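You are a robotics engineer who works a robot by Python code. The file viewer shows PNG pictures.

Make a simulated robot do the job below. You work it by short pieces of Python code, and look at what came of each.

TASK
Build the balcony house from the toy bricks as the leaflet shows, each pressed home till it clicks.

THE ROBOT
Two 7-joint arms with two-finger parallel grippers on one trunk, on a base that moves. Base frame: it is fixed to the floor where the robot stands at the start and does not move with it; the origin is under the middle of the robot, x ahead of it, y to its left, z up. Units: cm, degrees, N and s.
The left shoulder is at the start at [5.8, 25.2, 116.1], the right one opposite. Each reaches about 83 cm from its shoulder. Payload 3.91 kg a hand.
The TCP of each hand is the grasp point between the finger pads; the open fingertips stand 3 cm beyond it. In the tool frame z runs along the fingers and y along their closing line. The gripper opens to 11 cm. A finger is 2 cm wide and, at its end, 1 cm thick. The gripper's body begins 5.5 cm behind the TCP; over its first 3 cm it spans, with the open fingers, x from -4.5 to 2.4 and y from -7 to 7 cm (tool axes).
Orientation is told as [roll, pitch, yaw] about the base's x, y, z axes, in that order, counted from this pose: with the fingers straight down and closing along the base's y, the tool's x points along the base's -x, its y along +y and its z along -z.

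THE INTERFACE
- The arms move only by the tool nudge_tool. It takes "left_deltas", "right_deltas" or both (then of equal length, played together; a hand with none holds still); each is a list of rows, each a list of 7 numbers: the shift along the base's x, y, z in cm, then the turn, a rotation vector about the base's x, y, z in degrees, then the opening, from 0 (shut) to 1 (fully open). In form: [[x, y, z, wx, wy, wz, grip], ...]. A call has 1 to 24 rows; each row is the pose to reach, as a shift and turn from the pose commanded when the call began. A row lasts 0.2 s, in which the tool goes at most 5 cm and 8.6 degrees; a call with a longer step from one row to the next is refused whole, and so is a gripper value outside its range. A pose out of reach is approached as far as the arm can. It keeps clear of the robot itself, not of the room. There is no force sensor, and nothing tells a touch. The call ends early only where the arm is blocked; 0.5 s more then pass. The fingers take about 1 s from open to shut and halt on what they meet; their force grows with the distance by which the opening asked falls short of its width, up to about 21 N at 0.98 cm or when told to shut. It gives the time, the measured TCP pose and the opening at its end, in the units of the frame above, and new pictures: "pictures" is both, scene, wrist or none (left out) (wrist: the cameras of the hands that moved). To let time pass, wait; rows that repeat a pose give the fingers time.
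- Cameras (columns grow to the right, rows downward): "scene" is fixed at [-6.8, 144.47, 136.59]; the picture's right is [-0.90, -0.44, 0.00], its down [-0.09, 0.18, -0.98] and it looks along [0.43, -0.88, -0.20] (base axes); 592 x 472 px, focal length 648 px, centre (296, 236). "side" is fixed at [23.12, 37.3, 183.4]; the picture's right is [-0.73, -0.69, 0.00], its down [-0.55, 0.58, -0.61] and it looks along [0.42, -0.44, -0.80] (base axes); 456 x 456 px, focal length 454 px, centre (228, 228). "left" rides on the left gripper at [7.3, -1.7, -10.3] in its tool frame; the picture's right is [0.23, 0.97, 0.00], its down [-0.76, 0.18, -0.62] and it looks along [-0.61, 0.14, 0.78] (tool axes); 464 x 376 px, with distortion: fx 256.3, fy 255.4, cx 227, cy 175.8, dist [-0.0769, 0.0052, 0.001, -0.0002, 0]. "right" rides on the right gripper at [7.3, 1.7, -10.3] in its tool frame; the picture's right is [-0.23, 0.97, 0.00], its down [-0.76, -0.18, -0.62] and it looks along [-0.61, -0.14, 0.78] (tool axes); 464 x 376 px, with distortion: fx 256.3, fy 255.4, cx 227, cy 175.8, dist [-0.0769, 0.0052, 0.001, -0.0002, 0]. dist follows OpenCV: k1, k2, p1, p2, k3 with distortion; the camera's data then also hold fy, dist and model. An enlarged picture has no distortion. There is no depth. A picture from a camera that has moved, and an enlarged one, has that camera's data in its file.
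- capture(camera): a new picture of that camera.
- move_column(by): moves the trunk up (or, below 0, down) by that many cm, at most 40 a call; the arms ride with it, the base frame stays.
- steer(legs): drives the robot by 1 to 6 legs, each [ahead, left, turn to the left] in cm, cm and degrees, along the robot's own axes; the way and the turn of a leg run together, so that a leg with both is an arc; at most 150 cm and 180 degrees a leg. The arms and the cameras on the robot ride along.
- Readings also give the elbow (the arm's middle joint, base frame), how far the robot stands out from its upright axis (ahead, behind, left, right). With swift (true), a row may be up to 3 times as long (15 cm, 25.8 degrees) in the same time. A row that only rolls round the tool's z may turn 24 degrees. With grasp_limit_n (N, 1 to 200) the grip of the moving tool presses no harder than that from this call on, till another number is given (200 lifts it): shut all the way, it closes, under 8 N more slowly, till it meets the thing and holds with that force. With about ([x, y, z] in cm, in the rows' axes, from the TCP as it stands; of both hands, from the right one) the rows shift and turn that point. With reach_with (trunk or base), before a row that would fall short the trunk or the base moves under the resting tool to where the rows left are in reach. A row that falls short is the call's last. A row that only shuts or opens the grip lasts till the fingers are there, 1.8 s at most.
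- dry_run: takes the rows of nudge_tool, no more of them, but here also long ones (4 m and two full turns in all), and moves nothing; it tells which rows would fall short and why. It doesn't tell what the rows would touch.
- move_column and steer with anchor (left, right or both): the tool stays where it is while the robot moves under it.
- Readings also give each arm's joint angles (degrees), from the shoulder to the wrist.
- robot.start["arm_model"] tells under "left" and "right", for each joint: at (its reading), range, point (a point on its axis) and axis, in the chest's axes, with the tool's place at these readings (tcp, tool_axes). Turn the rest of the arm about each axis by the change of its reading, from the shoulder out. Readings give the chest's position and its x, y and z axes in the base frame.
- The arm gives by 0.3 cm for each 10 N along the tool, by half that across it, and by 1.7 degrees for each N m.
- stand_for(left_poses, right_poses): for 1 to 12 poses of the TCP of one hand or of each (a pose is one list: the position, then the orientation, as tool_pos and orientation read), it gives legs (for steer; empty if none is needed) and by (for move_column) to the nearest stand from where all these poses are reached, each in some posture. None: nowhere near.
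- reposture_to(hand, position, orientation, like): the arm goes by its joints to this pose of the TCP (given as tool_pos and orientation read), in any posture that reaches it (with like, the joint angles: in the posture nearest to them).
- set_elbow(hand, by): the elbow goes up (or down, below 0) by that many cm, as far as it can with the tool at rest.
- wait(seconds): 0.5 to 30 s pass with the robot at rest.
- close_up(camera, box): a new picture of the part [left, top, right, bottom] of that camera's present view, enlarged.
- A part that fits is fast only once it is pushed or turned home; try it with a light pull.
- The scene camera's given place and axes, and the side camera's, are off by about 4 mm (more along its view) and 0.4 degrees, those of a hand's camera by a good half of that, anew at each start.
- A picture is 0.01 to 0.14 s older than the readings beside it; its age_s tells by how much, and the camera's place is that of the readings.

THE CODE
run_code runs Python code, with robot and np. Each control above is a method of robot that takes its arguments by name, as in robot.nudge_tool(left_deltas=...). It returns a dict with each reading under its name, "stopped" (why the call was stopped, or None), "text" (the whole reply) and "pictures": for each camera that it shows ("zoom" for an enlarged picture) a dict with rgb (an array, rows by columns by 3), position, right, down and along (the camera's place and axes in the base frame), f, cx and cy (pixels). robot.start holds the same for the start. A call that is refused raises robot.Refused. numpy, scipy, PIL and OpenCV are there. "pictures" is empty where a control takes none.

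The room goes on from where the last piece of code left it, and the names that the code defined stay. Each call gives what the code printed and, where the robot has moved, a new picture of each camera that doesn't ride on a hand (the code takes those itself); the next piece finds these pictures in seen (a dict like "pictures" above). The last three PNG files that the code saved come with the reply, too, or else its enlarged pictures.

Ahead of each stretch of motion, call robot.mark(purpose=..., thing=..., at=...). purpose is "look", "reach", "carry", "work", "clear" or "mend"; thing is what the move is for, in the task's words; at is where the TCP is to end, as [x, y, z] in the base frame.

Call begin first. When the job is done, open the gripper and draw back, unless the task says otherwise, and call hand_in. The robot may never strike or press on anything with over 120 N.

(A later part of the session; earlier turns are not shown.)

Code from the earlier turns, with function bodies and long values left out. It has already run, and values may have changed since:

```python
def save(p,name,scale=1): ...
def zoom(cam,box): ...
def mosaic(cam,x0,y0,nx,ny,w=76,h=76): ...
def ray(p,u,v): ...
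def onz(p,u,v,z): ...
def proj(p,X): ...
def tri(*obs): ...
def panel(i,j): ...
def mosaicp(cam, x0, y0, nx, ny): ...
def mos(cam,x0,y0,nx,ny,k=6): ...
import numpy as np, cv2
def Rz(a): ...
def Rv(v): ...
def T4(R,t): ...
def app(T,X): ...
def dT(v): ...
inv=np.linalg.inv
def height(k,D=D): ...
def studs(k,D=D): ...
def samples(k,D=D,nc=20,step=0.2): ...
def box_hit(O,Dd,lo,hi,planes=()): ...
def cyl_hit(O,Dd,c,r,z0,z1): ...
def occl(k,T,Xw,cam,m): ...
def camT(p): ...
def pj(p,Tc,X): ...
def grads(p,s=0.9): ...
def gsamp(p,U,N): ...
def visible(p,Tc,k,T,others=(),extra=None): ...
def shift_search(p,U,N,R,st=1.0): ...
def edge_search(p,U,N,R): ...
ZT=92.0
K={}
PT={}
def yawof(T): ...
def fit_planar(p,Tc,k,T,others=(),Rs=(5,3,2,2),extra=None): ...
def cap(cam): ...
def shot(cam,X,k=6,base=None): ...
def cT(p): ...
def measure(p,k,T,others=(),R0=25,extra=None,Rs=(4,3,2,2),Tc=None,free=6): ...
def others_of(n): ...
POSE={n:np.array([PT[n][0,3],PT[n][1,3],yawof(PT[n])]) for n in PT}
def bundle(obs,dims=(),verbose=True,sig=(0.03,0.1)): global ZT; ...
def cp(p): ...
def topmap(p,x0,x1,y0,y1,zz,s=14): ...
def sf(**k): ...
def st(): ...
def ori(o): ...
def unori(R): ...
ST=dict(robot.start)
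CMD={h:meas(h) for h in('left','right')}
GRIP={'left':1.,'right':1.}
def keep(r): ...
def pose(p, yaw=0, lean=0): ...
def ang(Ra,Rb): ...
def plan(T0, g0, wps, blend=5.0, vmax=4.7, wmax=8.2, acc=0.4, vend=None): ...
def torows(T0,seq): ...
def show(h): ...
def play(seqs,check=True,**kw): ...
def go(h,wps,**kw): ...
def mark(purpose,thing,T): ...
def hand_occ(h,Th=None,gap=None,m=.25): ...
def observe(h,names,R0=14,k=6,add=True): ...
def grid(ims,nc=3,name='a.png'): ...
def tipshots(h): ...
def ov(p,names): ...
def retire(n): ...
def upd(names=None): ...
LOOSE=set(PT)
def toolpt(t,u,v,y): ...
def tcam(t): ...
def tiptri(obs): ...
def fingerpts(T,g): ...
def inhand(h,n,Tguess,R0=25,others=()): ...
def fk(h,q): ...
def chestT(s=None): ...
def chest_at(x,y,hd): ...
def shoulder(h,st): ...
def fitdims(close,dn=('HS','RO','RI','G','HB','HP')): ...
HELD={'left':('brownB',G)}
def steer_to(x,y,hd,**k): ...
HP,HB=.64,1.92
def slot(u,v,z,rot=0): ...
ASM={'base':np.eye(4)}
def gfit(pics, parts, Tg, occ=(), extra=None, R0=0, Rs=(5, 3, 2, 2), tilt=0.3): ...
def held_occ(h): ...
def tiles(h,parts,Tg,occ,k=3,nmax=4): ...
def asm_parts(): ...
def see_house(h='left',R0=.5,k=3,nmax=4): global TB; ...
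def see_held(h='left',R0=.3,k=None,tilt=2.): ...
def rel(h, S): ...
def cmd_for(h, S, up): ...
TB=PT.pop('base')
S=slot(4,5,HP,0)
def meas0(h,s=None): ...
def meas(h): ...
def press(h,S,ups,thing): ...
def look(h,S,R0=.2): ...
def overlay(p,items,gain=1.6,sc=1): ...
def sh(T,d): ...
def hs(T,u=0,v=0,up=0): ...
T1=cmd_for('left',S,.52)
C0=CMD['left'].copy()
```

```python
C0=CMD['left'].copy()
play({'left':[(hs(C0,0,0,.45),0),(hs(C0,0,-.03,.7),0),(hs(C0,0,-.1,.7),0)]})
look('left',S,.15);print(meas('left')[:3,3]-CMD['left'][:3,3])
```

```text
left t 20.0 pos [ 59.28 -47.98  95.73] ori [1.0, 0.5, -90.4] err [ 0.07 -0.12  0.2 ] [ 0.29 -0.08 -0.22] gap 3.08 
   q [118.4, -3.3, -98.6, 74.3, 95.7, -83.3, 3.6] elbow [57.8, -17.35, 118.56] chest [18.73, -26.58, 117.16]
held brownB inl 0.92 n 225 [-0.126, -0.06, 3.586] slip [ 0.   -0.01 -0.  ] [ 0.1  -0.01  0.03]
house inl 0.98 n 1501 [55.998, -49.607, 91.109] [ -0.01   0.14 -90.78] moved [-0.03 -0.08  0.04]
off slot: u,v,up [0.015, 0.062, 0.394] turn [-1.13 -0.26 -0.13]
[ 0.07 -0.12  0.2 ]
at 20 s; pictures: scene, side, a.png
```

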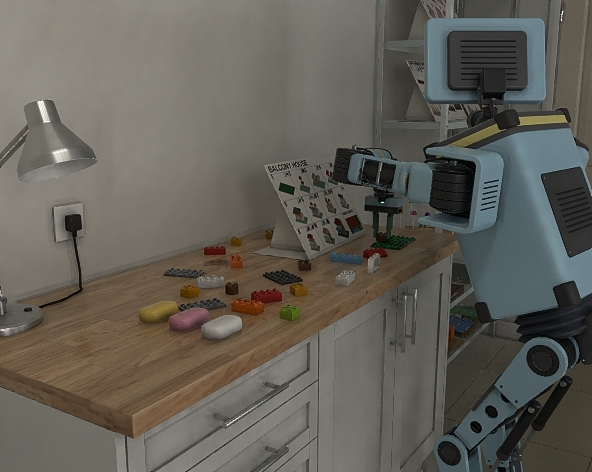

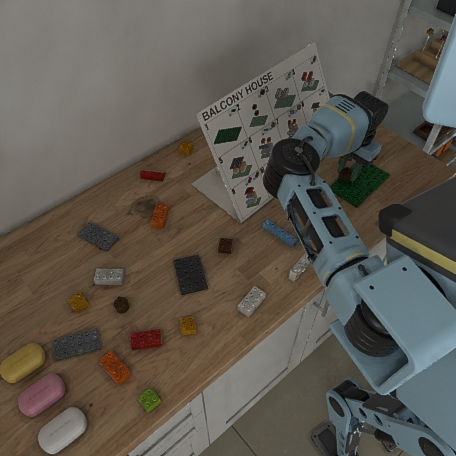

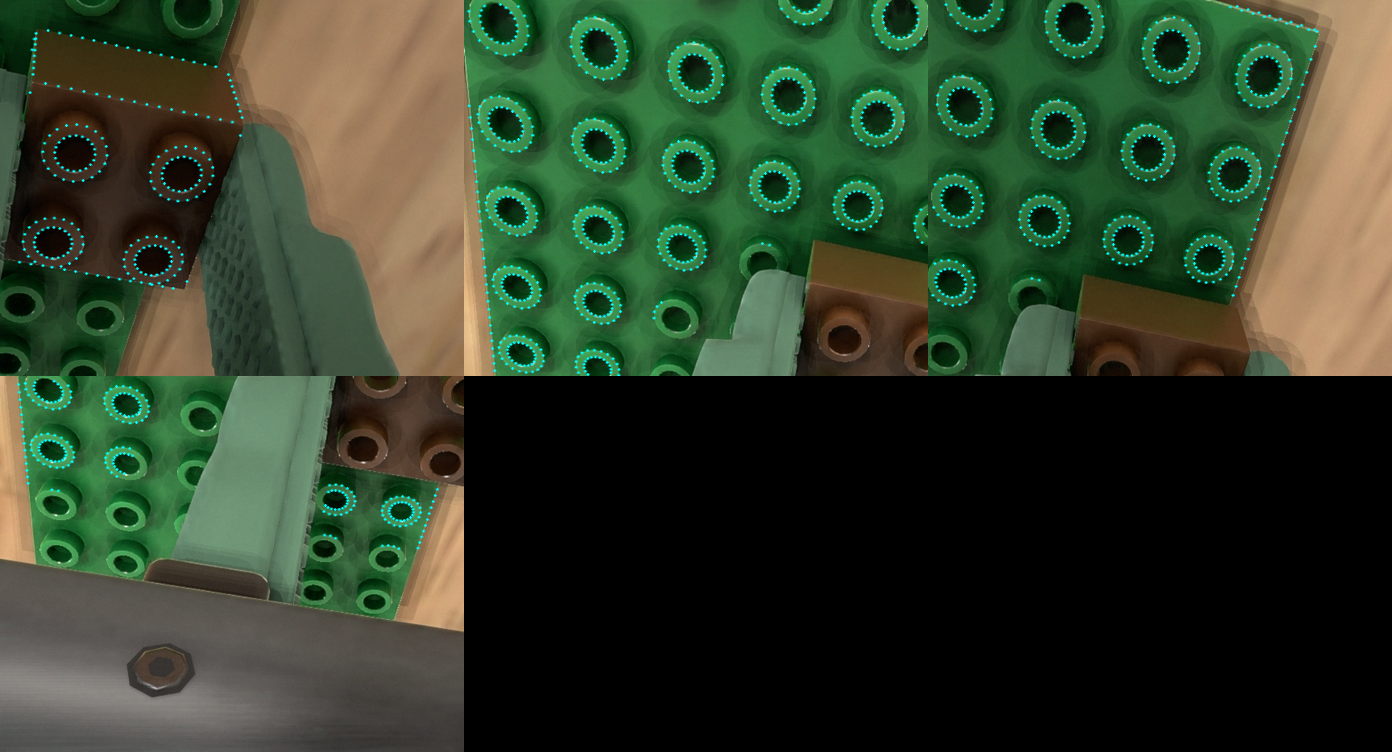

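```python
ref_side=shot('side',app(TB,[4,-2,.6]),6)
C0=CMD['left'].copy()
play({'left':[(hs(C0,0,0,.17),0),(hs(C0,0,-.02,.12),0),(hs(C0,0,-.02,.0),0)]})
look('left',S,.15);print(meas('left')[:3,3]-CMD['left'][:3,3])
```

```text
left t 21.0 pos [ 59.12 -47.96  95.76] ori [1.0, 0.6, -90.4] err [-0.07 -0.1   0.22] [ 0.25 -0.02 -0.24] gap 3.08 
   q [118.3, -3.3, -98.6, 74.5, 95.7, -83.3, 3.8] elbow [57.8, -17.35, 118.56] chest [18.73, -26.59, 117.18]
held brownB inl 0.90 n 225 [-0.126, -0.06, 3.585] slip [-0.  0. -0.] [-0.02 -0.04  0.01]
house inl 0.98 n 1220 [55.912, -49.579, 91.199] [ -0.07   0.03 -90.71] moved [-0.09  0.03  0.09]
off slot: u,v,up [0.03, -0.016, 0.335] turn [-1.1  -0.23 -0.23]
[-0.07 -0.1   0.22]
at 21 s; pictures: scene, side, a.png
```

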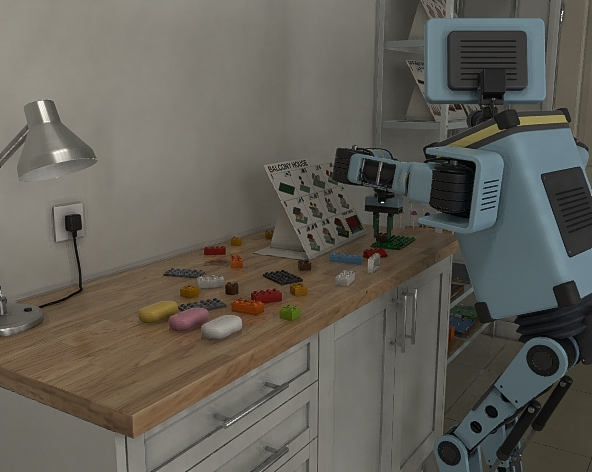

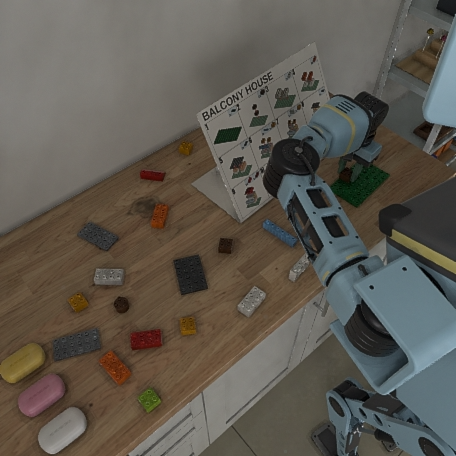

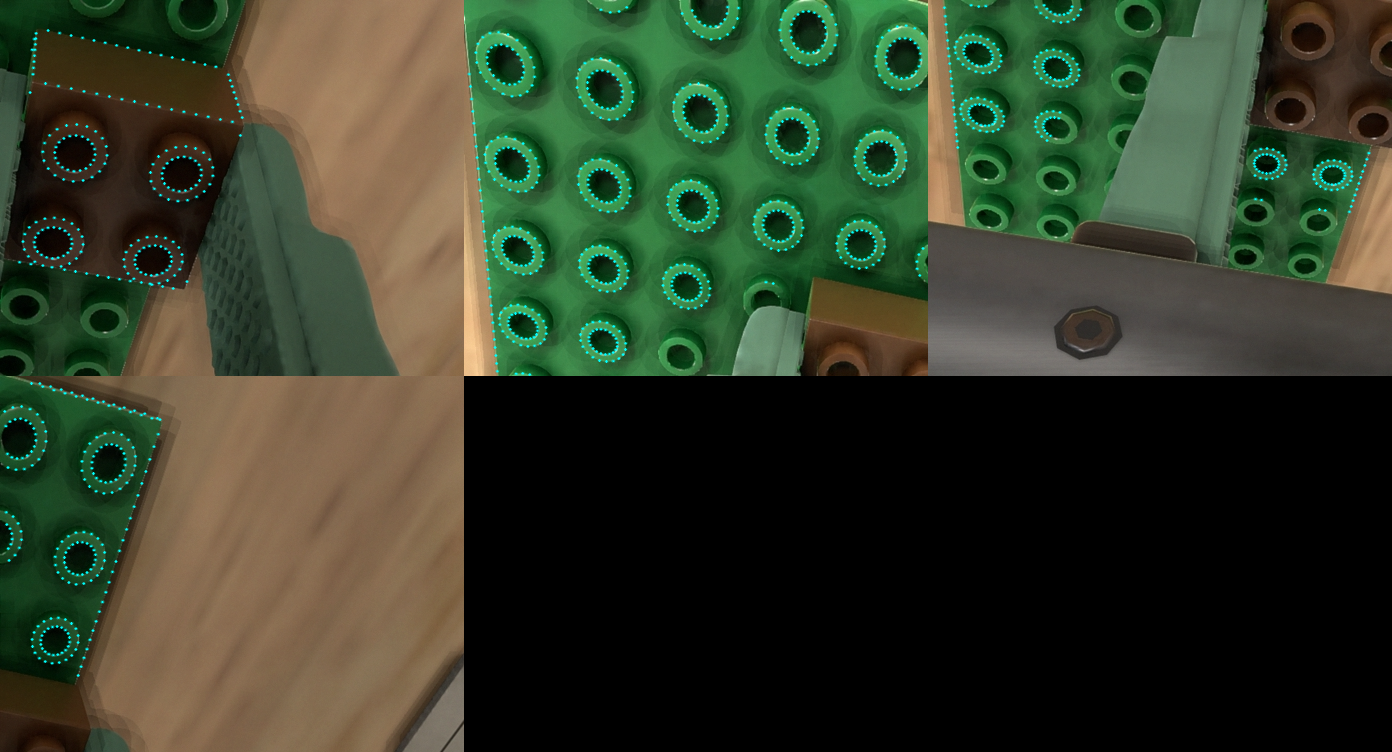

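```python
def turn_about(T,rv,c): return T4(np.eye(3),c)@T4(Rv(rv),[0,0,0])@T4(np.eye(3),-np.array(c))@T
C0=CMD['left'].copy();cb=app(C0@HELD['left'][1],[0,0,0])
C1=turn_about(C0,TB[:3,:3]@np.array([.8,.2,0]),cb)
mark('work','brown 2x2 brick',hs(C0,0,0,-.3))
play({'left':[(hs(C1,0,0,-d),0) for d in(.2,.5,.8,1.0)]})
look('left',S,.15);print(meas('left')[:3,3]-CMD['left'][:3,3])
```

```text
left t 22.1 pos [ 59.14 -47.89  95.33] ori [1.5, 0.6, -90.3] err [ 0.   -0.02  0.8 ] [ 0.    0.19 -0.24] gap 3.08 
   q [118.0, -3.5, -98.9, 74.5, 94.9, -83.0, 4.1] elbow [57.88, -17.25, 118.28] chest [18.6, -26.48, 117.25]
held brownB inl 0.92 n 225 [-0.134, -0.052, 3.595] slip [-0.01  0.01  0.01] [-0.17 -0.01 -0.05]
house inl 0.97 n 1484 [55.968, -49.513, 91.116] [ -0.01  -0.05 -90.75] moved [ 0.06  0.07 -0.08]
off slot: u,v,up [0.037, -0.011, -0.016] turn [-0.4  -0.22 -0.14]
[ 0.   -0.02  0.8 ]
at 22 s; pictures: scene, side, a.png
```

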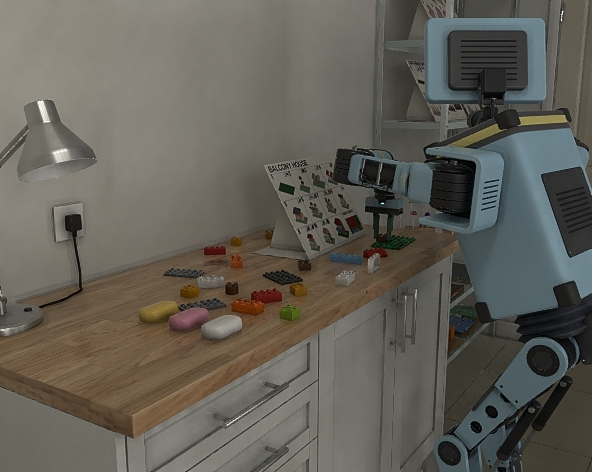

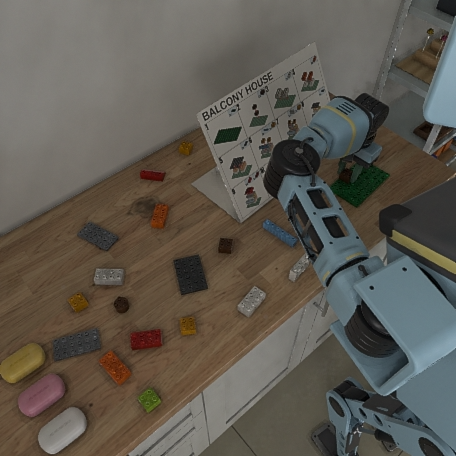

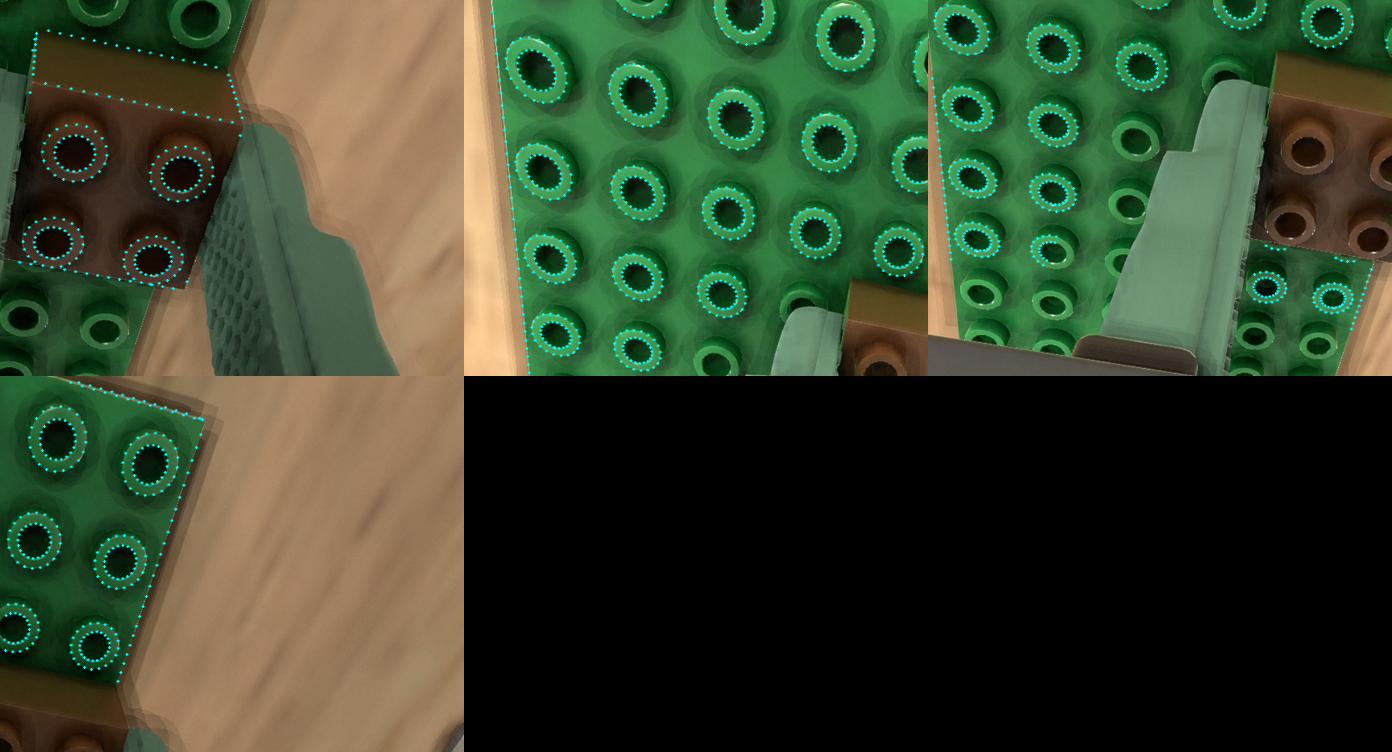

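```python
C0=CMD['left'].copy();TB0=TB.copy()
mark('work','brown 2x2 brick',hs(C0,0,0,1.05))
play({'left':[(hs(C0,0,0,d),0) for d in(.5,.85,1.05)]})
look('left',S,.15);print(meas('left')[:3,3]-CMD['left'][:3,3])
q=shot('scene',app(TB,[0,0,2]),6);save(overlay(q,[],1.6,2),'b.png')
```

```text
left t 23.0 pos [ 58.97 -48.04  95.63] ori [1.2, 1.1, -90.4] err [-0.17 -0.17  0.05] [ 0.41  0.39 -0.35] gap 3.08 
   q [118.2, -3.5, -98.6, 74.6, 95.1, -83.6, 4.2] elbow [57.89, -17.57, 118.31] chest [18.77, -26.64, 117.1]
held brownB inl 0.91 n 225 [-0.135, -0.051, 3.596] slip [-0.  0.  0.] [-0.06 -0.01 -0.04]
house inl 0.55 n 1218 [55.826, -49.597, 91.188] [  1.26   2.1  -90.65] moved [-0.14 -0.08  0.07]
off slot: u,v,up [0.052, -0.031, 0.082] turn [-1.82 -1.97 -0.3 ]
[-0.17 -0.17  0.05]
at 23 s; pictures: scene, side, a.png, b.png
```

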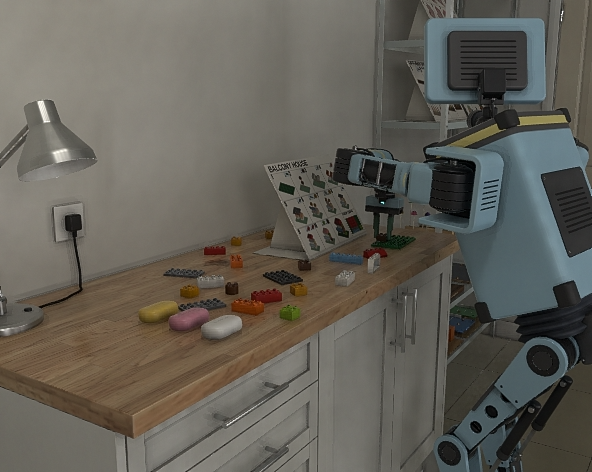

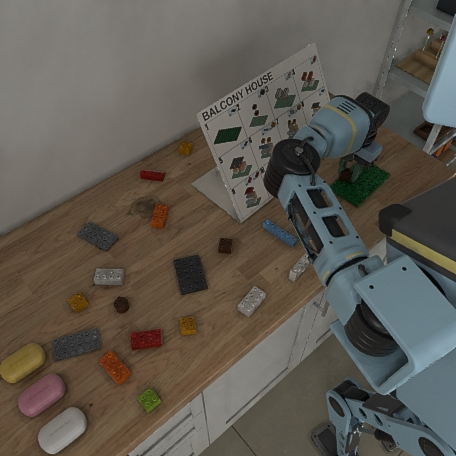

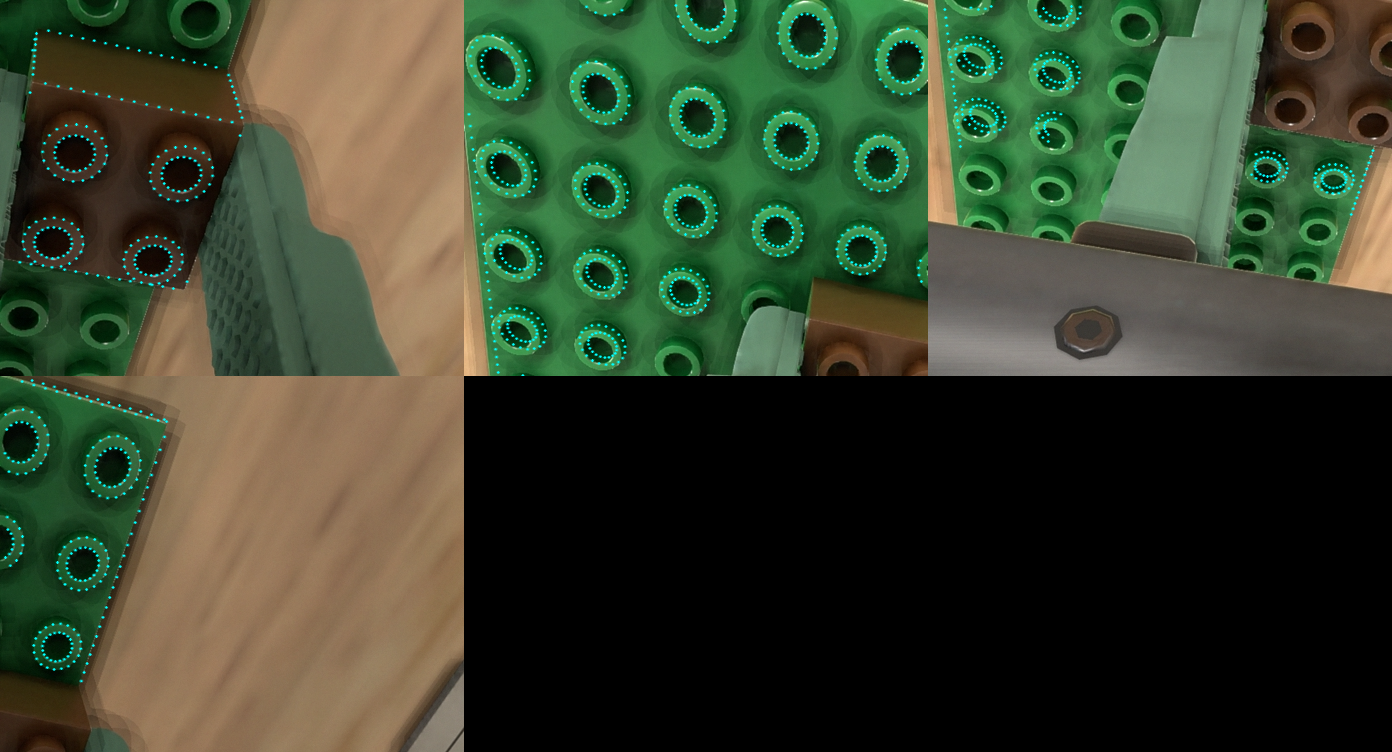

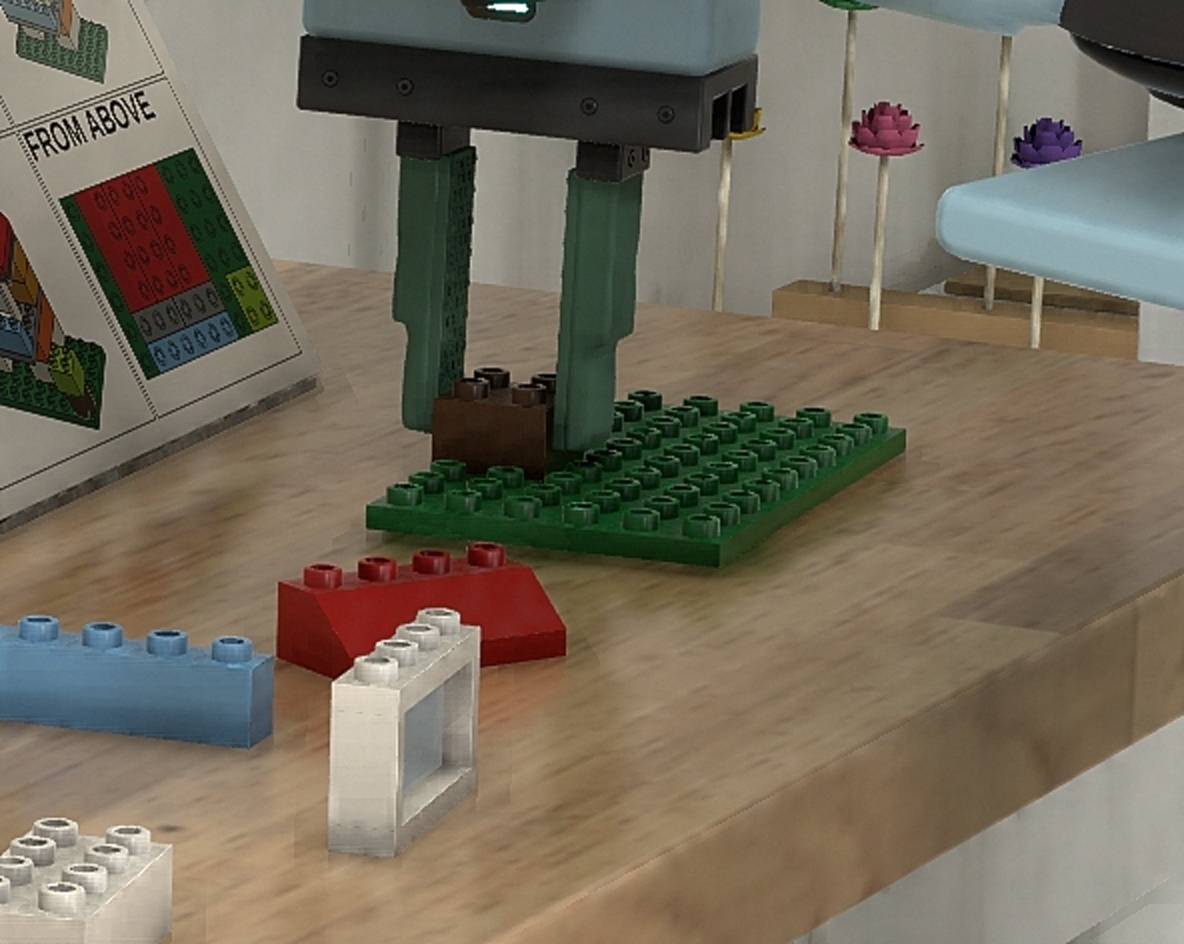

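```python
TB=meas('left')@HELD['left'][1]@inv(S);see_house(R0=0);rel('left',S)
def width(n,axis): return K[n][1 if axis=='x' else 2]*1.6
def release_seq(h,up0,w,extra=.9):
    # unload to the rest height, open a little
    T=hs(CMD[h],0,0,up0);g=min(1,(w+extra)/11)
    return [(T,GRIP[h]),(T,g)],T,g
def placed(h,S):
    n=HELD.pop(h)[0];ASM[n]=S
def hover_pose(n,yaw,lean=0,above=3.0):
    c=POSE[n];T=pose([0,0,0],yaw,lean);T[:3,3]=np.array([c[0],c[1],ZT+height(K[n])+above])-T[:3,2]*3.0;return T
def near_yaw(n,ref,period,off=0):
    y=POSE[n][2]+off;return y+period*np.round((ref-y)/period)
def leave_to(h,up0,w,n,yaw,wn,thing,rise=7,mid=None,lean=0,extra=.9,above=3.0,clear=1.6):
    seq,T,g=release_seq(h,up0,w,extra);Th=hover_pose(n,yaw,lean,above);g2=min(1,(wn+clear)/11)
    up=sh(T,[0,0,rise]);pre=Th.copy();pre[2,3]=max(Th[2,3]+4,min(up[2,3],Th[2,3]+9))
    mark('clear',LAST[0],up)
    play({h:seq},check=False)
    mark('reach',thing,sh(Th,[0,0,-above-1.2]));LAST[0]=thing
    go(h,[(sh(T,[0,0,3.2]),g),(up,g)]+[(m,g2) for m in (mid or [])]+[(pre,g2),(Th,g2)],blend=4,vend=.3)
LAST=['brown 2x2 brick']
placed('left',S)
leave_to('left',-.3,3.2,'brownA',near_yaw('brownA',-70,90),3.2,'brown 2x2 brick')
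def locate(h,n,R0=.5):
    # planar pose of a loose part from the hand camera
    parts=[(K[n],np.eye(4))];occ=others_of(n);pics=tiles(h,parts,PT[n],occ,3 if max(K[n][1:])<=4 else 2.4,2)
    T,inl,ims,c=gfit(pics,parts,PT[n],occ,hand_occ(h),R0=R0)
    print(n,'inl %.2f n %d'%(inl,c),T[:3,3].round(3).tolist(),round(yawof(T),2),'moved',T[:3,3]-PT[n][:3,3],round(yawof(T)-yawof(PT[n]),2));grid(ims)
    return T,inl
Tp,inl=locate('left','brownA')
```

```text
house inl 0.98 n 1186 [55.78, -49.623, 91.417] [ -0.19   0.43 -90.86] moved [ 0.02  0.04 -0.01]
off slot: u,v,up [0.039, -0.01, -0.021] turn [-0.37 -0.29 -0.1 ]
left t 23.6 pos [ 58.99 -47.95  95.31] ori [1.3, 1.0, -90.4] err [-0.14 -0.08  0.02] [ 0.37  0.32 -0.31] gap 4.06 
   q [118.0, -3.6, -98.7, 74.6, 94.9, -83.4, 4.2] elbow [58.06, -17.45, 118.14] chest [18.77, -26.63, 117.11]
left t 26.8 pos [67.69 -8.77 98.91] ori [-0.2, 0.4, -54.4] err [ 0.07 -0.09 -0.06] [ 0.21  0.37 -0.28] gap 4.87 
   q [126.1, 62.1, -101.3, 113.5, 95.0, -87.4, 13.3] elbow [53.34, 18.39, 119.25] chest [18.77, -26.55, 117.02]
brownA inl 0.85 n 280 [67.737, -8.631, 91.038] -144.0 moved [ 0.11  0.04 -0.01] 0.05
at 27 s; pictures: scene, side, a.png
```

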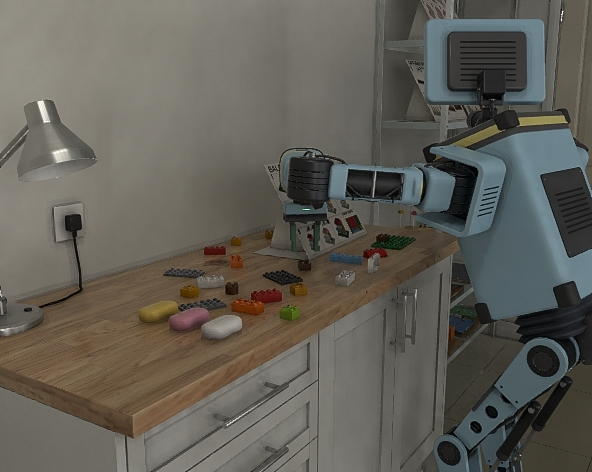

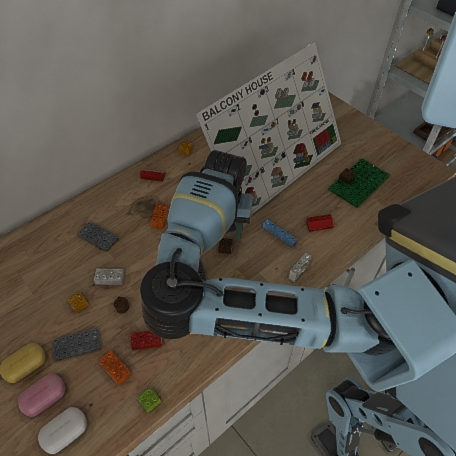

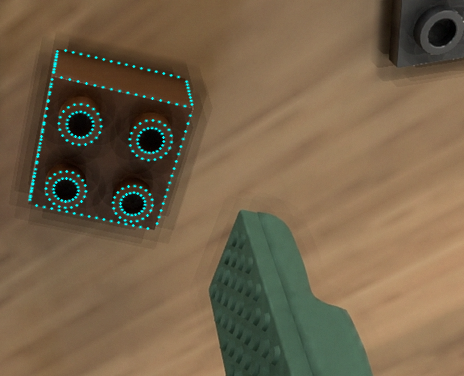

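```python
def cmd_want(h,want):
    M_=meas(h);C_=CMD[h];return T4(want[:3,:3]@M_[:3,:3].T@C_[:3,:3],want[:3,3]-M_[:3,3]+C_[:3,3])
def grasp(h,n,Tp,period,off=0,tip=.72,lean=0,shift=(0,0),rho=0.):
    yh=unori(meas(h)[:3,:3])[2];y=yawof(Tp)+off;y+=period*np.round((yh-y)/period)
    W=pose([0,0,0],y,lean);c=app(Tp,[shift[0],shift[1],0]);W[:3,3]=c+[0,0,tip]-W[:3,2]*(3.0-rho)
    Tg=cmd_want(h,W);g=GRIP[h];dz=(CMD[h][2,3]-Tg[2,3])
    mark('reach',LAST[0],Tg)
    seq=plan(CMD[h],g,[(sh(Tg,[0,0,dz*.6]),g),(Tg,g)],blend=1.5,vend=.15)+[(Tg,g),(Tg,0.)]
    play({h:seq})
    retire(n);LOOSE.discard(n);PT.pop(n)
    G=inv(meas(h))@Tp;G[1,3]=-.03+(G[:3,:3]@np.array([-shift[0],-shift[1],0]))[1];HELD[h]=(n,G)
    return see_held(h,R0=.3)
def best_slot(h,u,v,z,rots,yaw):
    # the symmetric slot that the hand reaches with its yaw nearest to 'yaw'
    def e(r):
        W=TB@slot(u,v,z,r)@inv(HELD[h][1]);return abs((np.degrees(np.arctan2(-W[1,0],-W[0,0]))-yaw+180)%360-180)
    r=min(rots,key=e);assert e(r)<15,e(r);return slot(u,v,z,r)
def house_top(): return TB[2,3]+max(T[2,3]+height(K[n]) for n,T in ASM.items())+.43
def carry(h,S,up=.9,du=0,dv=0,mid=None,lift=None,clear=2.5):
    Th=hs(cmd_for(h,S,up),du,dv,0);bottom=app(CMD[h]@HELD[h][1],[0,0,0])[2]
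    zc=max(house_top()+clear,ZT+4.3+2.2)         # height of the part's bottom on the way
    hb=app(TB@S,[0,0,up])[2]
    a=sh(CMD[h],[0,0,lift or (zc-bottom)]);b=sh(Th,[0,0,max(zc-hb,3.5)])
    mark('carry',LAST[0],cmd_for(h,S,0))
    go(h,[(sh(CMD[h],[0,0,1.5]),0),(a,0)]+[(m,0) for m in (mid or [])]+[(b,0),(sh(Th,[0,0,1.2]),0),(Th,0)],blend=4,vend=.25)
def flat(T): return T4(Rz(yawof(T)),[T[0,3],T[1,3],ZT+.06])
def see_house_fixed(cam='side',R0=.6):
    global TB
    T0=flat(TB);p=shot(cam,app(T0,[0,0,3]),4.5);T,inl,ims,n=gfit([p],asm_parts(),T0,R0=R0,tilt=.05)
    o,d=cT(p)[:3,3],T[:3,3]-cT(p)[:3,3];X=o+d*(T0[2,3]-.06-o[2])/d[2]
    print(cam,'house inl %.2f'%inl,X,round(yawof(T),2),'vs',T0[:3,3],round(yawof(T0),2));TB=T0
    return X,yawof(T),inl,ims
see_house_fixed()
ims=grasp('left','brownA',Tp,90)
S=best_slot('left',4,5,HP+HB,[0,90,180,270],-90)
carry('left',S)
d=look('left',S,.4)
```

```text
side house inl 0.95 [ 55.8  -49.66  91.05] -90.72 vs [ 55.78 -49.62  91.11] -90.86
left t 28.7 pos [67.62 -8.57 94.76] ori [0.0, -0.1, -53.9] err [-0.05 -0.03 -0.06] [ 0.14  0.15 -0.25] gap 3.07 
   q [121.3, 62.5, -102.7, 114.0, 90.1, -82.7, 14.2] elbow [53.34, 18.84, 117.77] chest [18.78, -26.55, 117.02]
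held brownA inl 0.86 n 228 [-0.031, 0.004, 3.681] slip [ 0.07  0.03 -0.04] [ 0.36 -0.07  0.18]
left t 31.9 pos [ 58.82 -48.12  98.24] ori [-0.1, -0.1, -90.4] err [-0.22 -0.13 -0.07] [0.29 0.25 0.01] gap 3.07 
   q [120.6, -2.9, -96.2, 74.7, 98.0, -85.3, 3.6] elbow [58.13, -17.45, 119.45] chest [18.79, -26.56, 116.97]
held brownA inl 0.88 n 229 [-0.035, -0.023, 3.657] slip [-0.   -0.03 -0.02] [ 0.55 -0.47  0.21]
house inl 0.97 n 1747 [55.8, -49.613, 91.102] [ -0.03   0.04 -90.75] moved [ 0.02  0.01 -0.01]
off slot: u,v,up [0.111, -0.233, 0.922] turn [-0.73 -0.42 -0.06]
at 32 s; pictures: scene, side, a.png
```

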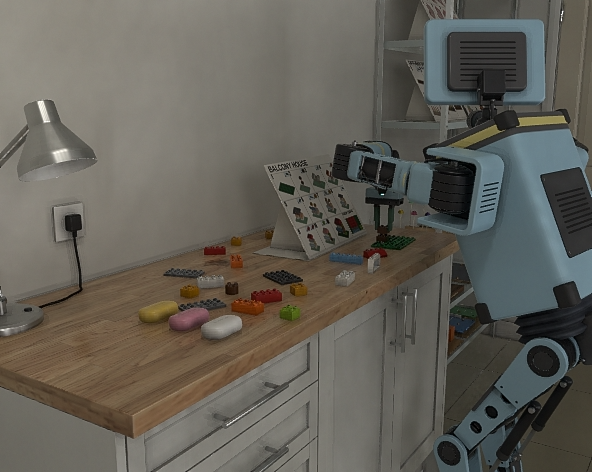

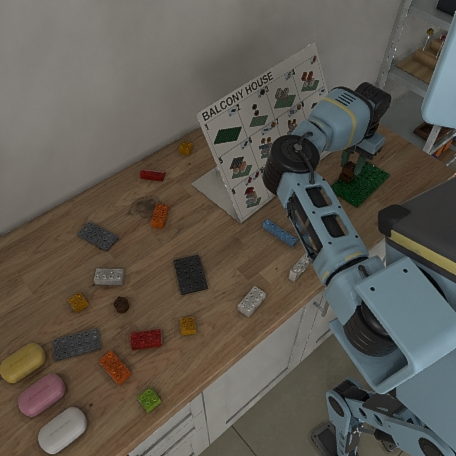

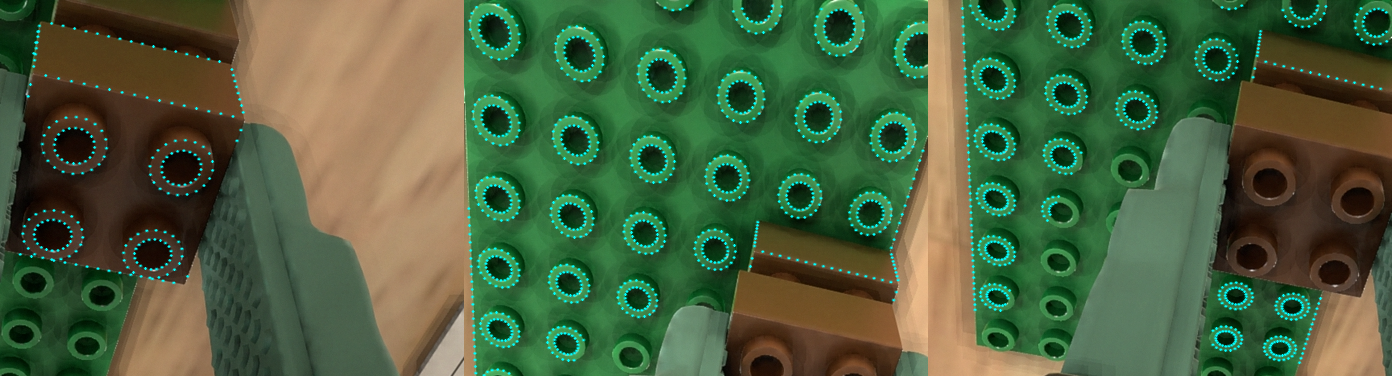

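```python
AIM=np.array([.02,-.005]);TILTB=np.array([-.35,-.25,-.08]);FREE={}
def seat_step(h,S,d,rv,first,touch=.22,turn=True):
    C=CMD[h].copy();c=AIM-d[:2]
    if first: FREE['z']=C[2,3]-d[2]          # commanded height at which the part would be home
    e=rv-TILTB;e=np.where(np.abs(e)>[.5,.5,.2],e,0)*(1 if first else [0,0,1])
    if turn and np.any(e): C=turn_about(C,TB[:3,:3]@-e,app(C@HELD[h][1],[0,0,0]))
    C=hs(C,c[0],c[1],0);z=lambda u:sh(C,[0,0,FREE['z']+u-CMD[h][2,3]])
    ups=[max(.62,d[2]*.8),.58,.45,touch] if first else [.58,.52,.4,touch]
    seq=[(z(u),GRIP[h]) for u in ups]
    if not first: seq=[(sh(CMD[h],[0,0,.3]),GRIP[h])]+seq
    play({h:seq},check=False)
def cur_up(h): return CMD[h][2,3]-FREE['z']
def push(h,to,d=None):
    C=CMD[h].copy();u0=cur_up(h);n=max(2,int(np.ceil((u0-to)/.3)))
    mark('work',LAST[0],sh(C,[0,0,-u0]))
    play({h:[(sh(C,[0,0,(to-u0)*(i+1)/n]),GRIP[h]) for i in range(n)]},check=False)
def show(h):
    T=meas0(h);print(h,'t',ST['time'],'pos',T[:3,3],'err',meas(h)[:3,3]-CMD[h][:3,3],'gap',ST[h+'_finger_gap'],'q',np.round(ST[h+'_joint angles']).astype(int).tolist(),'elbow',np.round(ST[h+'_elbow']).astype(int).tolist())
seat_step('left',S,*d,True)
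d=look('left',S,.15)
```

```text
left t 33.0 pos [ 59.25 -47.92  97.85] err [-0.07 -0.04  0.09] gap 3.07 q [120, -3, -96, 74, 98, -85, 3] elbow [58, -17, 119]
held brownA inl 0.90 n 229 [-0.042, -0.016, 3.678] slip [-0.01  0.01  0.02] [-0.08  0.16  0.02]
house inl 0.96 n 1447 [55.876, -49.546, 91.074] [  0.03  -0.05 -90.79] moved [ 0.08  0.07 -0.03]
off slot: u,v,up [0.005, 0.086, 0.381] turn [-0.66 -0.19 -0.04]
at 33 s; pictures: scene, side, a.png
```

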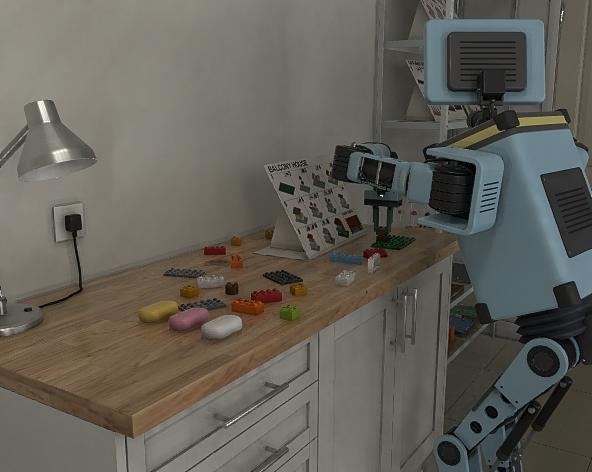

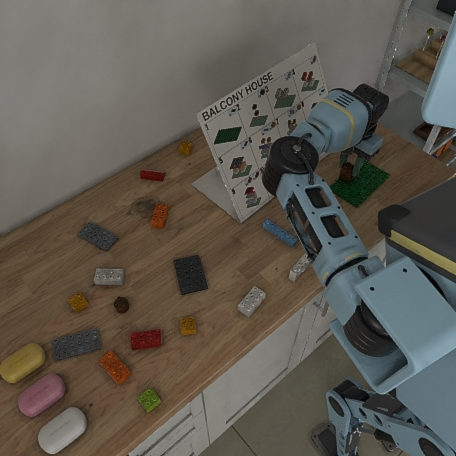

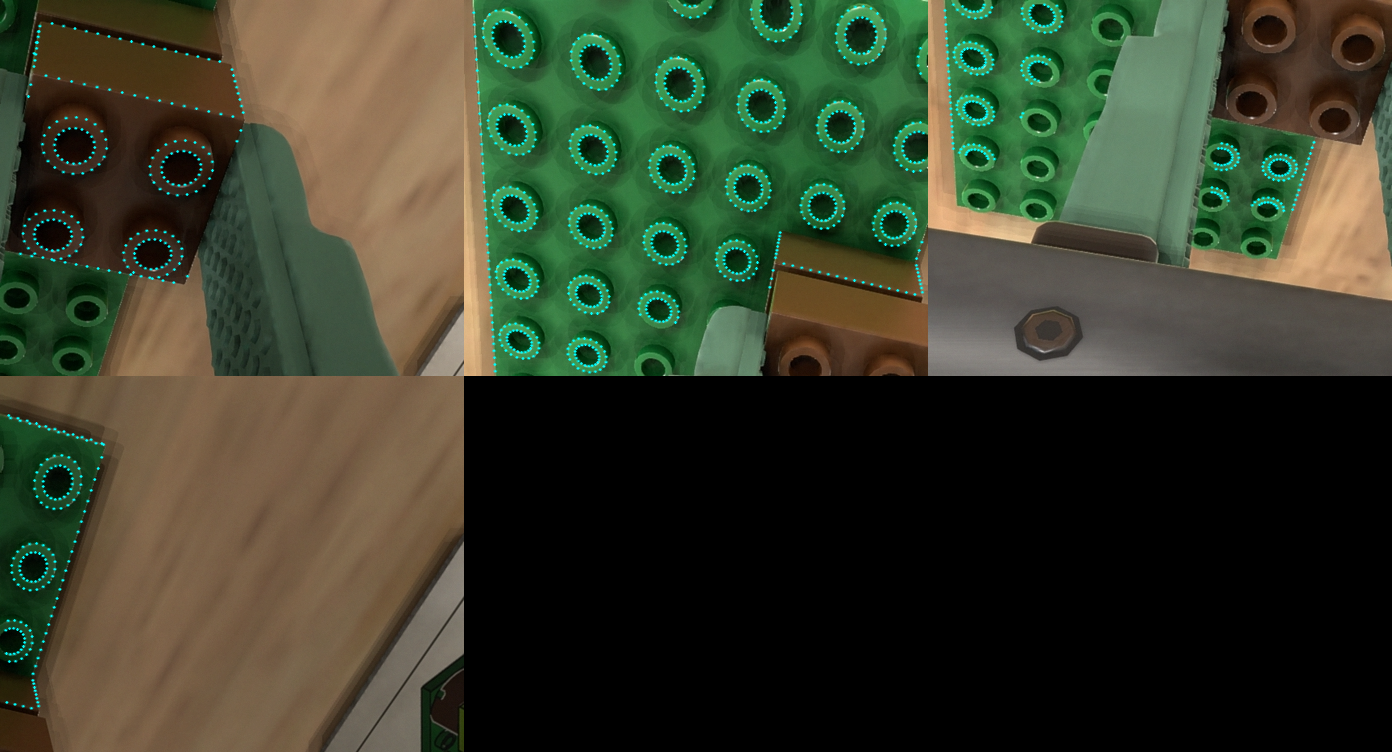

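```python
def seat_step(h,S,d,rv,first,touch=.22,turn=True,gain=None):
    C=CMD[h].copy();c=(AIM-d[:2])*(gain or .8)
    if first: FREE['z']=C[2,3]-d[2]
    e=rv-TILTB;e=np.where(np.abs(e)>[.5,.5,.2],e,0)*(1 if first else np.array([0,0,1]))
    if turn and np.any(e): C=turn_about(C,TB[:3,:3]@-e,app(C@HELD[h][1],[0,0,0]))
    C=hs(C,c[0],c[1],0);z=lambda u:sh(C,[0,0,FREE['z']+u-CMD[h][2,3]])
    ups=[max(.62,d[2]*.8),.58,.45,touch] if first else [.52,.42,touch]
    seq=[(z(u),GRIP[h]) for u in ups]
    if not first: seq=[(sh(CMD[h],[0,0,FREE['z']+.48-CMD[h][2,3]]),GRIP[h])]+seq
    play({h:seq},check=False)
seat_step('left',S,*d,False)
d=look('left',S,.15)
```

```text
left t 34.1 pos [ 59.23 -47.92  97.8 ] err [-0.05 -0.03  0.18] gap 3.07 q [120, -3, -96, 74, 97, -85, 3] elbow [58, -17, 119]
held brownA inl 0.87 n 229 [-0.038, -0.019, 3.669] slip [ 0.   -0.   -0.01] [ 0.02 -0.07 -0.03]
house inl 0.95 n 1438 [55.9, -49.507, 91.222] [ -0.03  -0.03 -90.78] moved [0.02 0.04 0.15]
off slot: u,v,up [0.048, -0.006, 0.334] turn [-0.74 -0.3  -0.02]
at 34 s; pictures: scene, side, a.png
```

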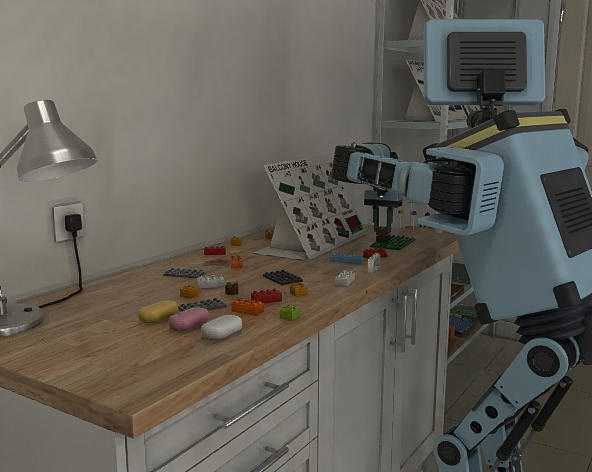

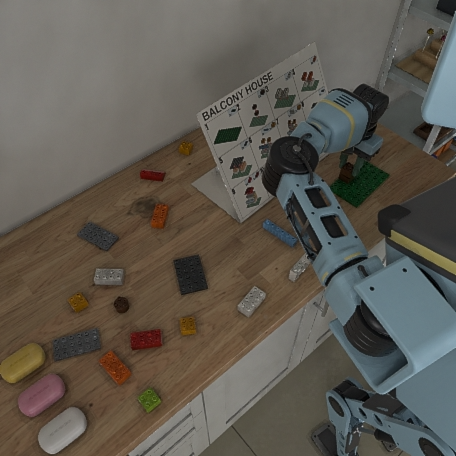

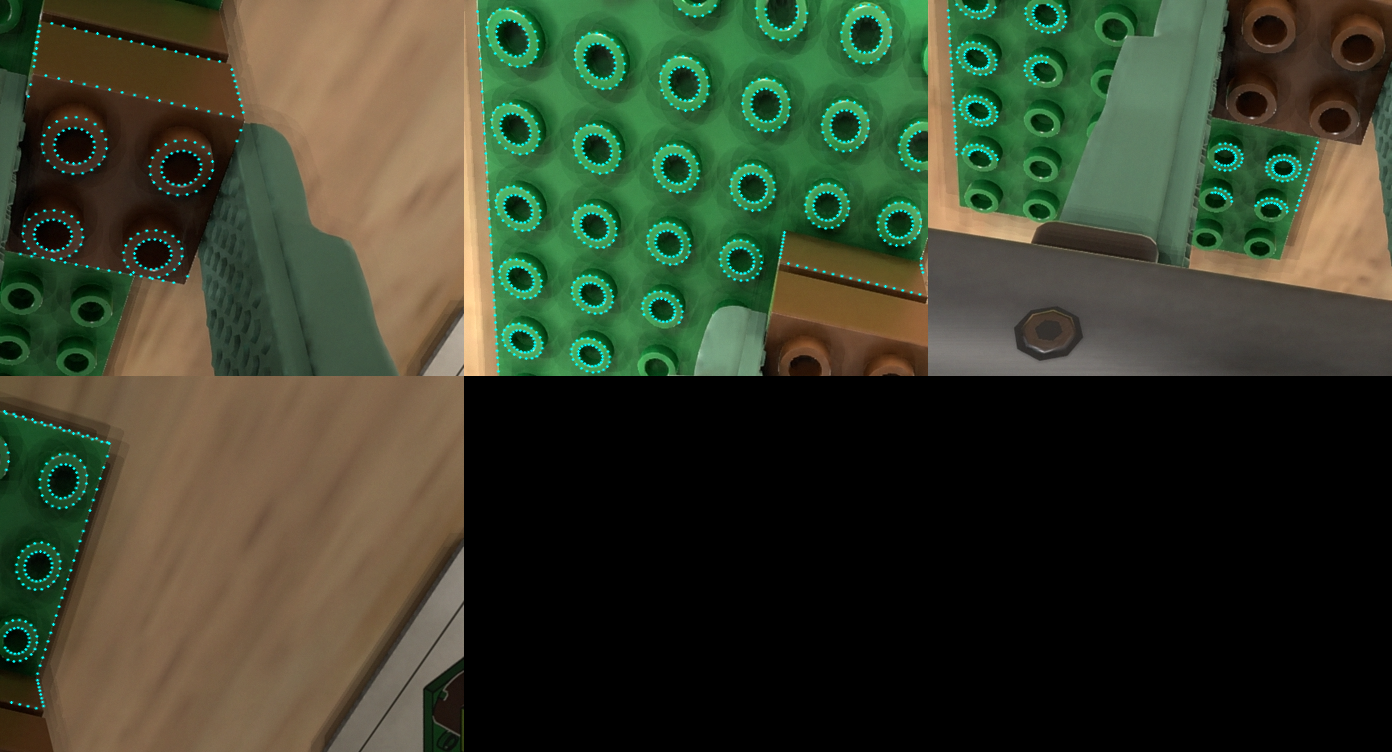

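```python
push('left',-.85)
d=look('left',S,.15)
```

```text
left t 35.2 pos [ 59.14 -47.82  97.36] err [0.08 0.04 0.72] gap 3.07 q [120, -3, -98, 74, 98, -84, 3] elbow [58, -17, 119]
held brownA inl 0.89 n 229 [-0.047, -0.016, 3.673] slip [-0.01  0.    0.  ] [-0.05 -0.16  0.02]
house inl 0.96 n 1755 [56.029, -49.431, 91.063] [ -0.07   0.11 -90.87] moved [ 0.13  0.08 -0.16]
off slot: u,v,up [0.048, -0.002, -0.037] turn [-0.58 -0.63 -0.  ]
at 35 s; pictures: scene, side, a.png
```

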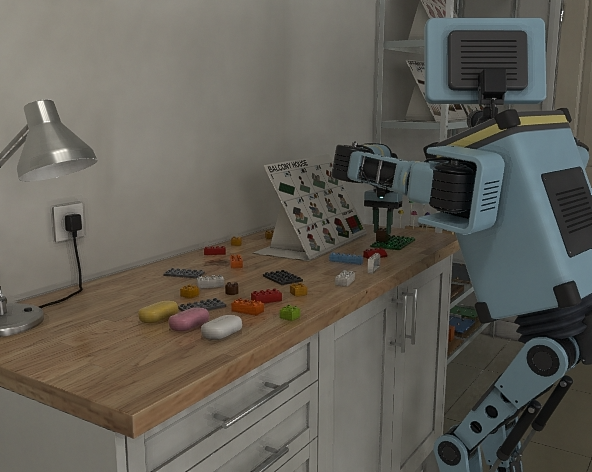

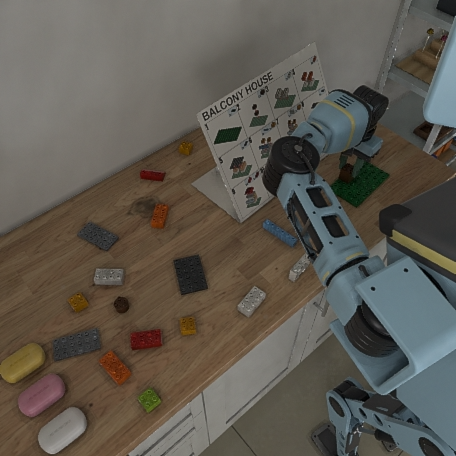

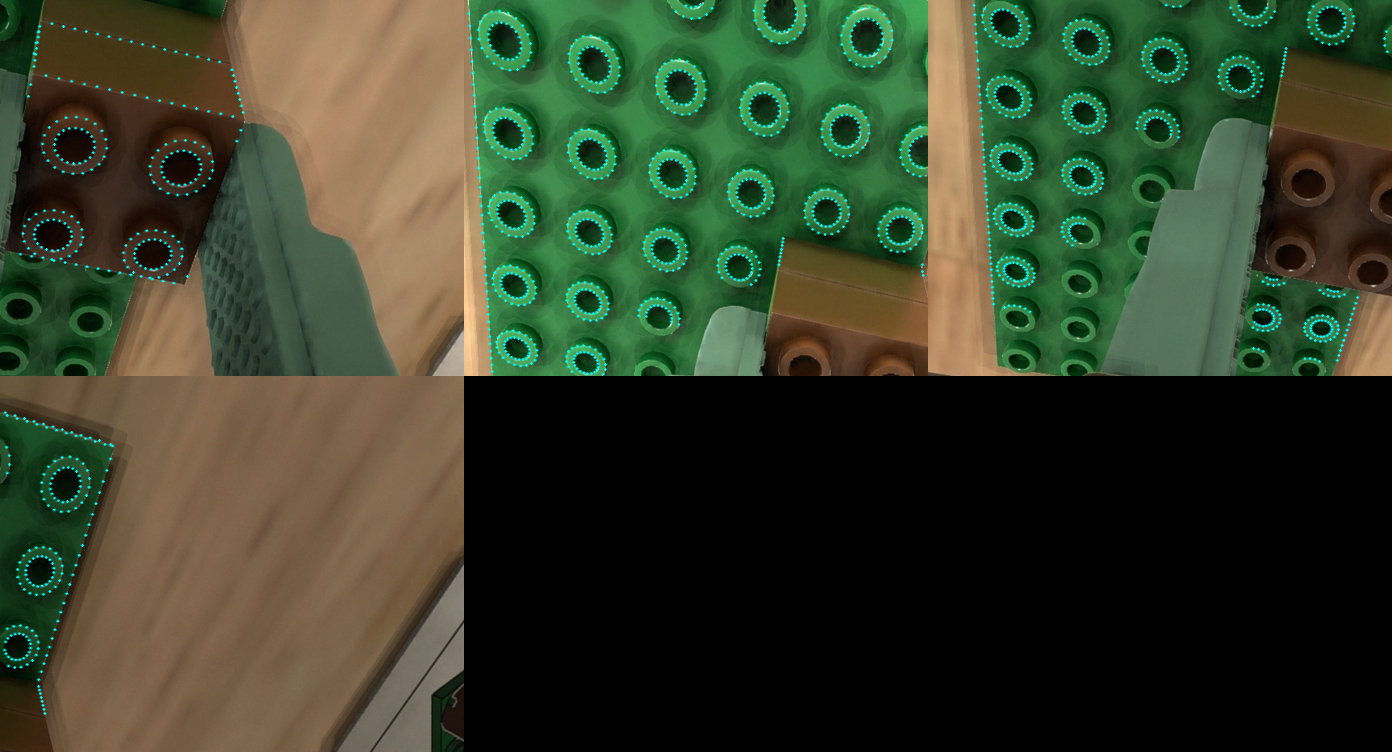

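```python
AIM=np.array([.04,-.005]);TILTB=np.array([-.45,-.35,-.05])
for yw in (near_yaw('whiteA',0,180,90),near_yaw('whiteA',-180,180,90)):
    print(yw,robot.dry_run(left_deltas=torows(CMD['left'],[(sh(CMD['left'],[0,0,8]),.5),(pose([55,-25,105],(yw-90)/2),.5),(hover_pose('whiteA',yw),.7),(hover_pose('whiteA',yw,above=-1.3),.7)]))['text'])
placed('left',S)
leave_to('left',-cur_up('left'),3.2,'whiteA',near_yaw('whiteA',-180,180,90),6.4,'white 2x4 brick')
Tp,inl=locate('left','whiteA')
```

```text
5.275994802550898 left hand would fall short: row 3, 4 (row 3: joint 4 at its end (1 is at the shoulder); short by 3.1 cm and 6.0 degrees; the last pose is in reach with the trunk moved by 5.0 cm; with reach_with the robot looks for a place from which the rows are in reach)
-174.72400519744912 left hand would fall short: row 3, 4 (row 3: joint 4 at its end (1 is at the shoulder); short by 3.6 cm and 6.0 degrees; the last pose is in reach with the trunk moved by 5.0 cm; with reach_with the robot looks for a place from which the rows are in reach)
left t 35.9 pos [ 59.08 -47.71  97.57] err [-0.03 -0.03  0.05] gap 4.04 q [120, -3, -97, 74, 98, -84, 3] elbow [58, -17, 119]
Traceback (most recent call last):
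  File "code43", line 6, in <module>
    leave_to('left',-cur_up('left'),3.2,'whiteA',near_yaw('whiteA',-180,180,90),6.4,'white 2x4 brick')
    ~~~~~~~~^^^^^^^^^^^^^^^^^^^^^^^^^^^^^^^^^^^^^^^^^^^^^^^^^^^^^^^^^^^^^^^^^^^^^^^^^^^^^^^^^^^^^^^^^^
  File "code38", line 20, in leave_to
    go(h,[(sh(T,[0,0,3.2]),g),(up,g)]+[(m,g2) for m in (mid or [])]+[(pre,g2),(Th,g2)],blend=4,vend=.3)
    ~~^^^^^^^^^^^^^^^^^^^^^^^^^^^^^^^^^^^^^^^^^^^^^^^^^^^^^^^^^^^^^^^^^^^^^^^^^^^^^^^^^^^^^^^^^^^^^^^^^
  File "code15", line 65, in go
    return play({h:plan(CMD[h],GRIP[h],wps,**pk)},**kw)
  File "code15", line 53, in play
    if 'every row is in reach' not in d['text']: raise RuntimeError(d['text'])
                                                 ^^^^^^^^^^^^^^^^^^^^^^^^^^^^^
RuntimeError: left hand would fall short: row 14, 15, 16 (row 14: joint 4 at its end (1 is at the shoulder); short by 1.1 cm and 1.0 degrees; the last pose is in reach with the trunk moved by 5.0 cm; with reach_with the robot looks for a place from which the rows are in reach)
at 36 s; pictures: scene, side
```

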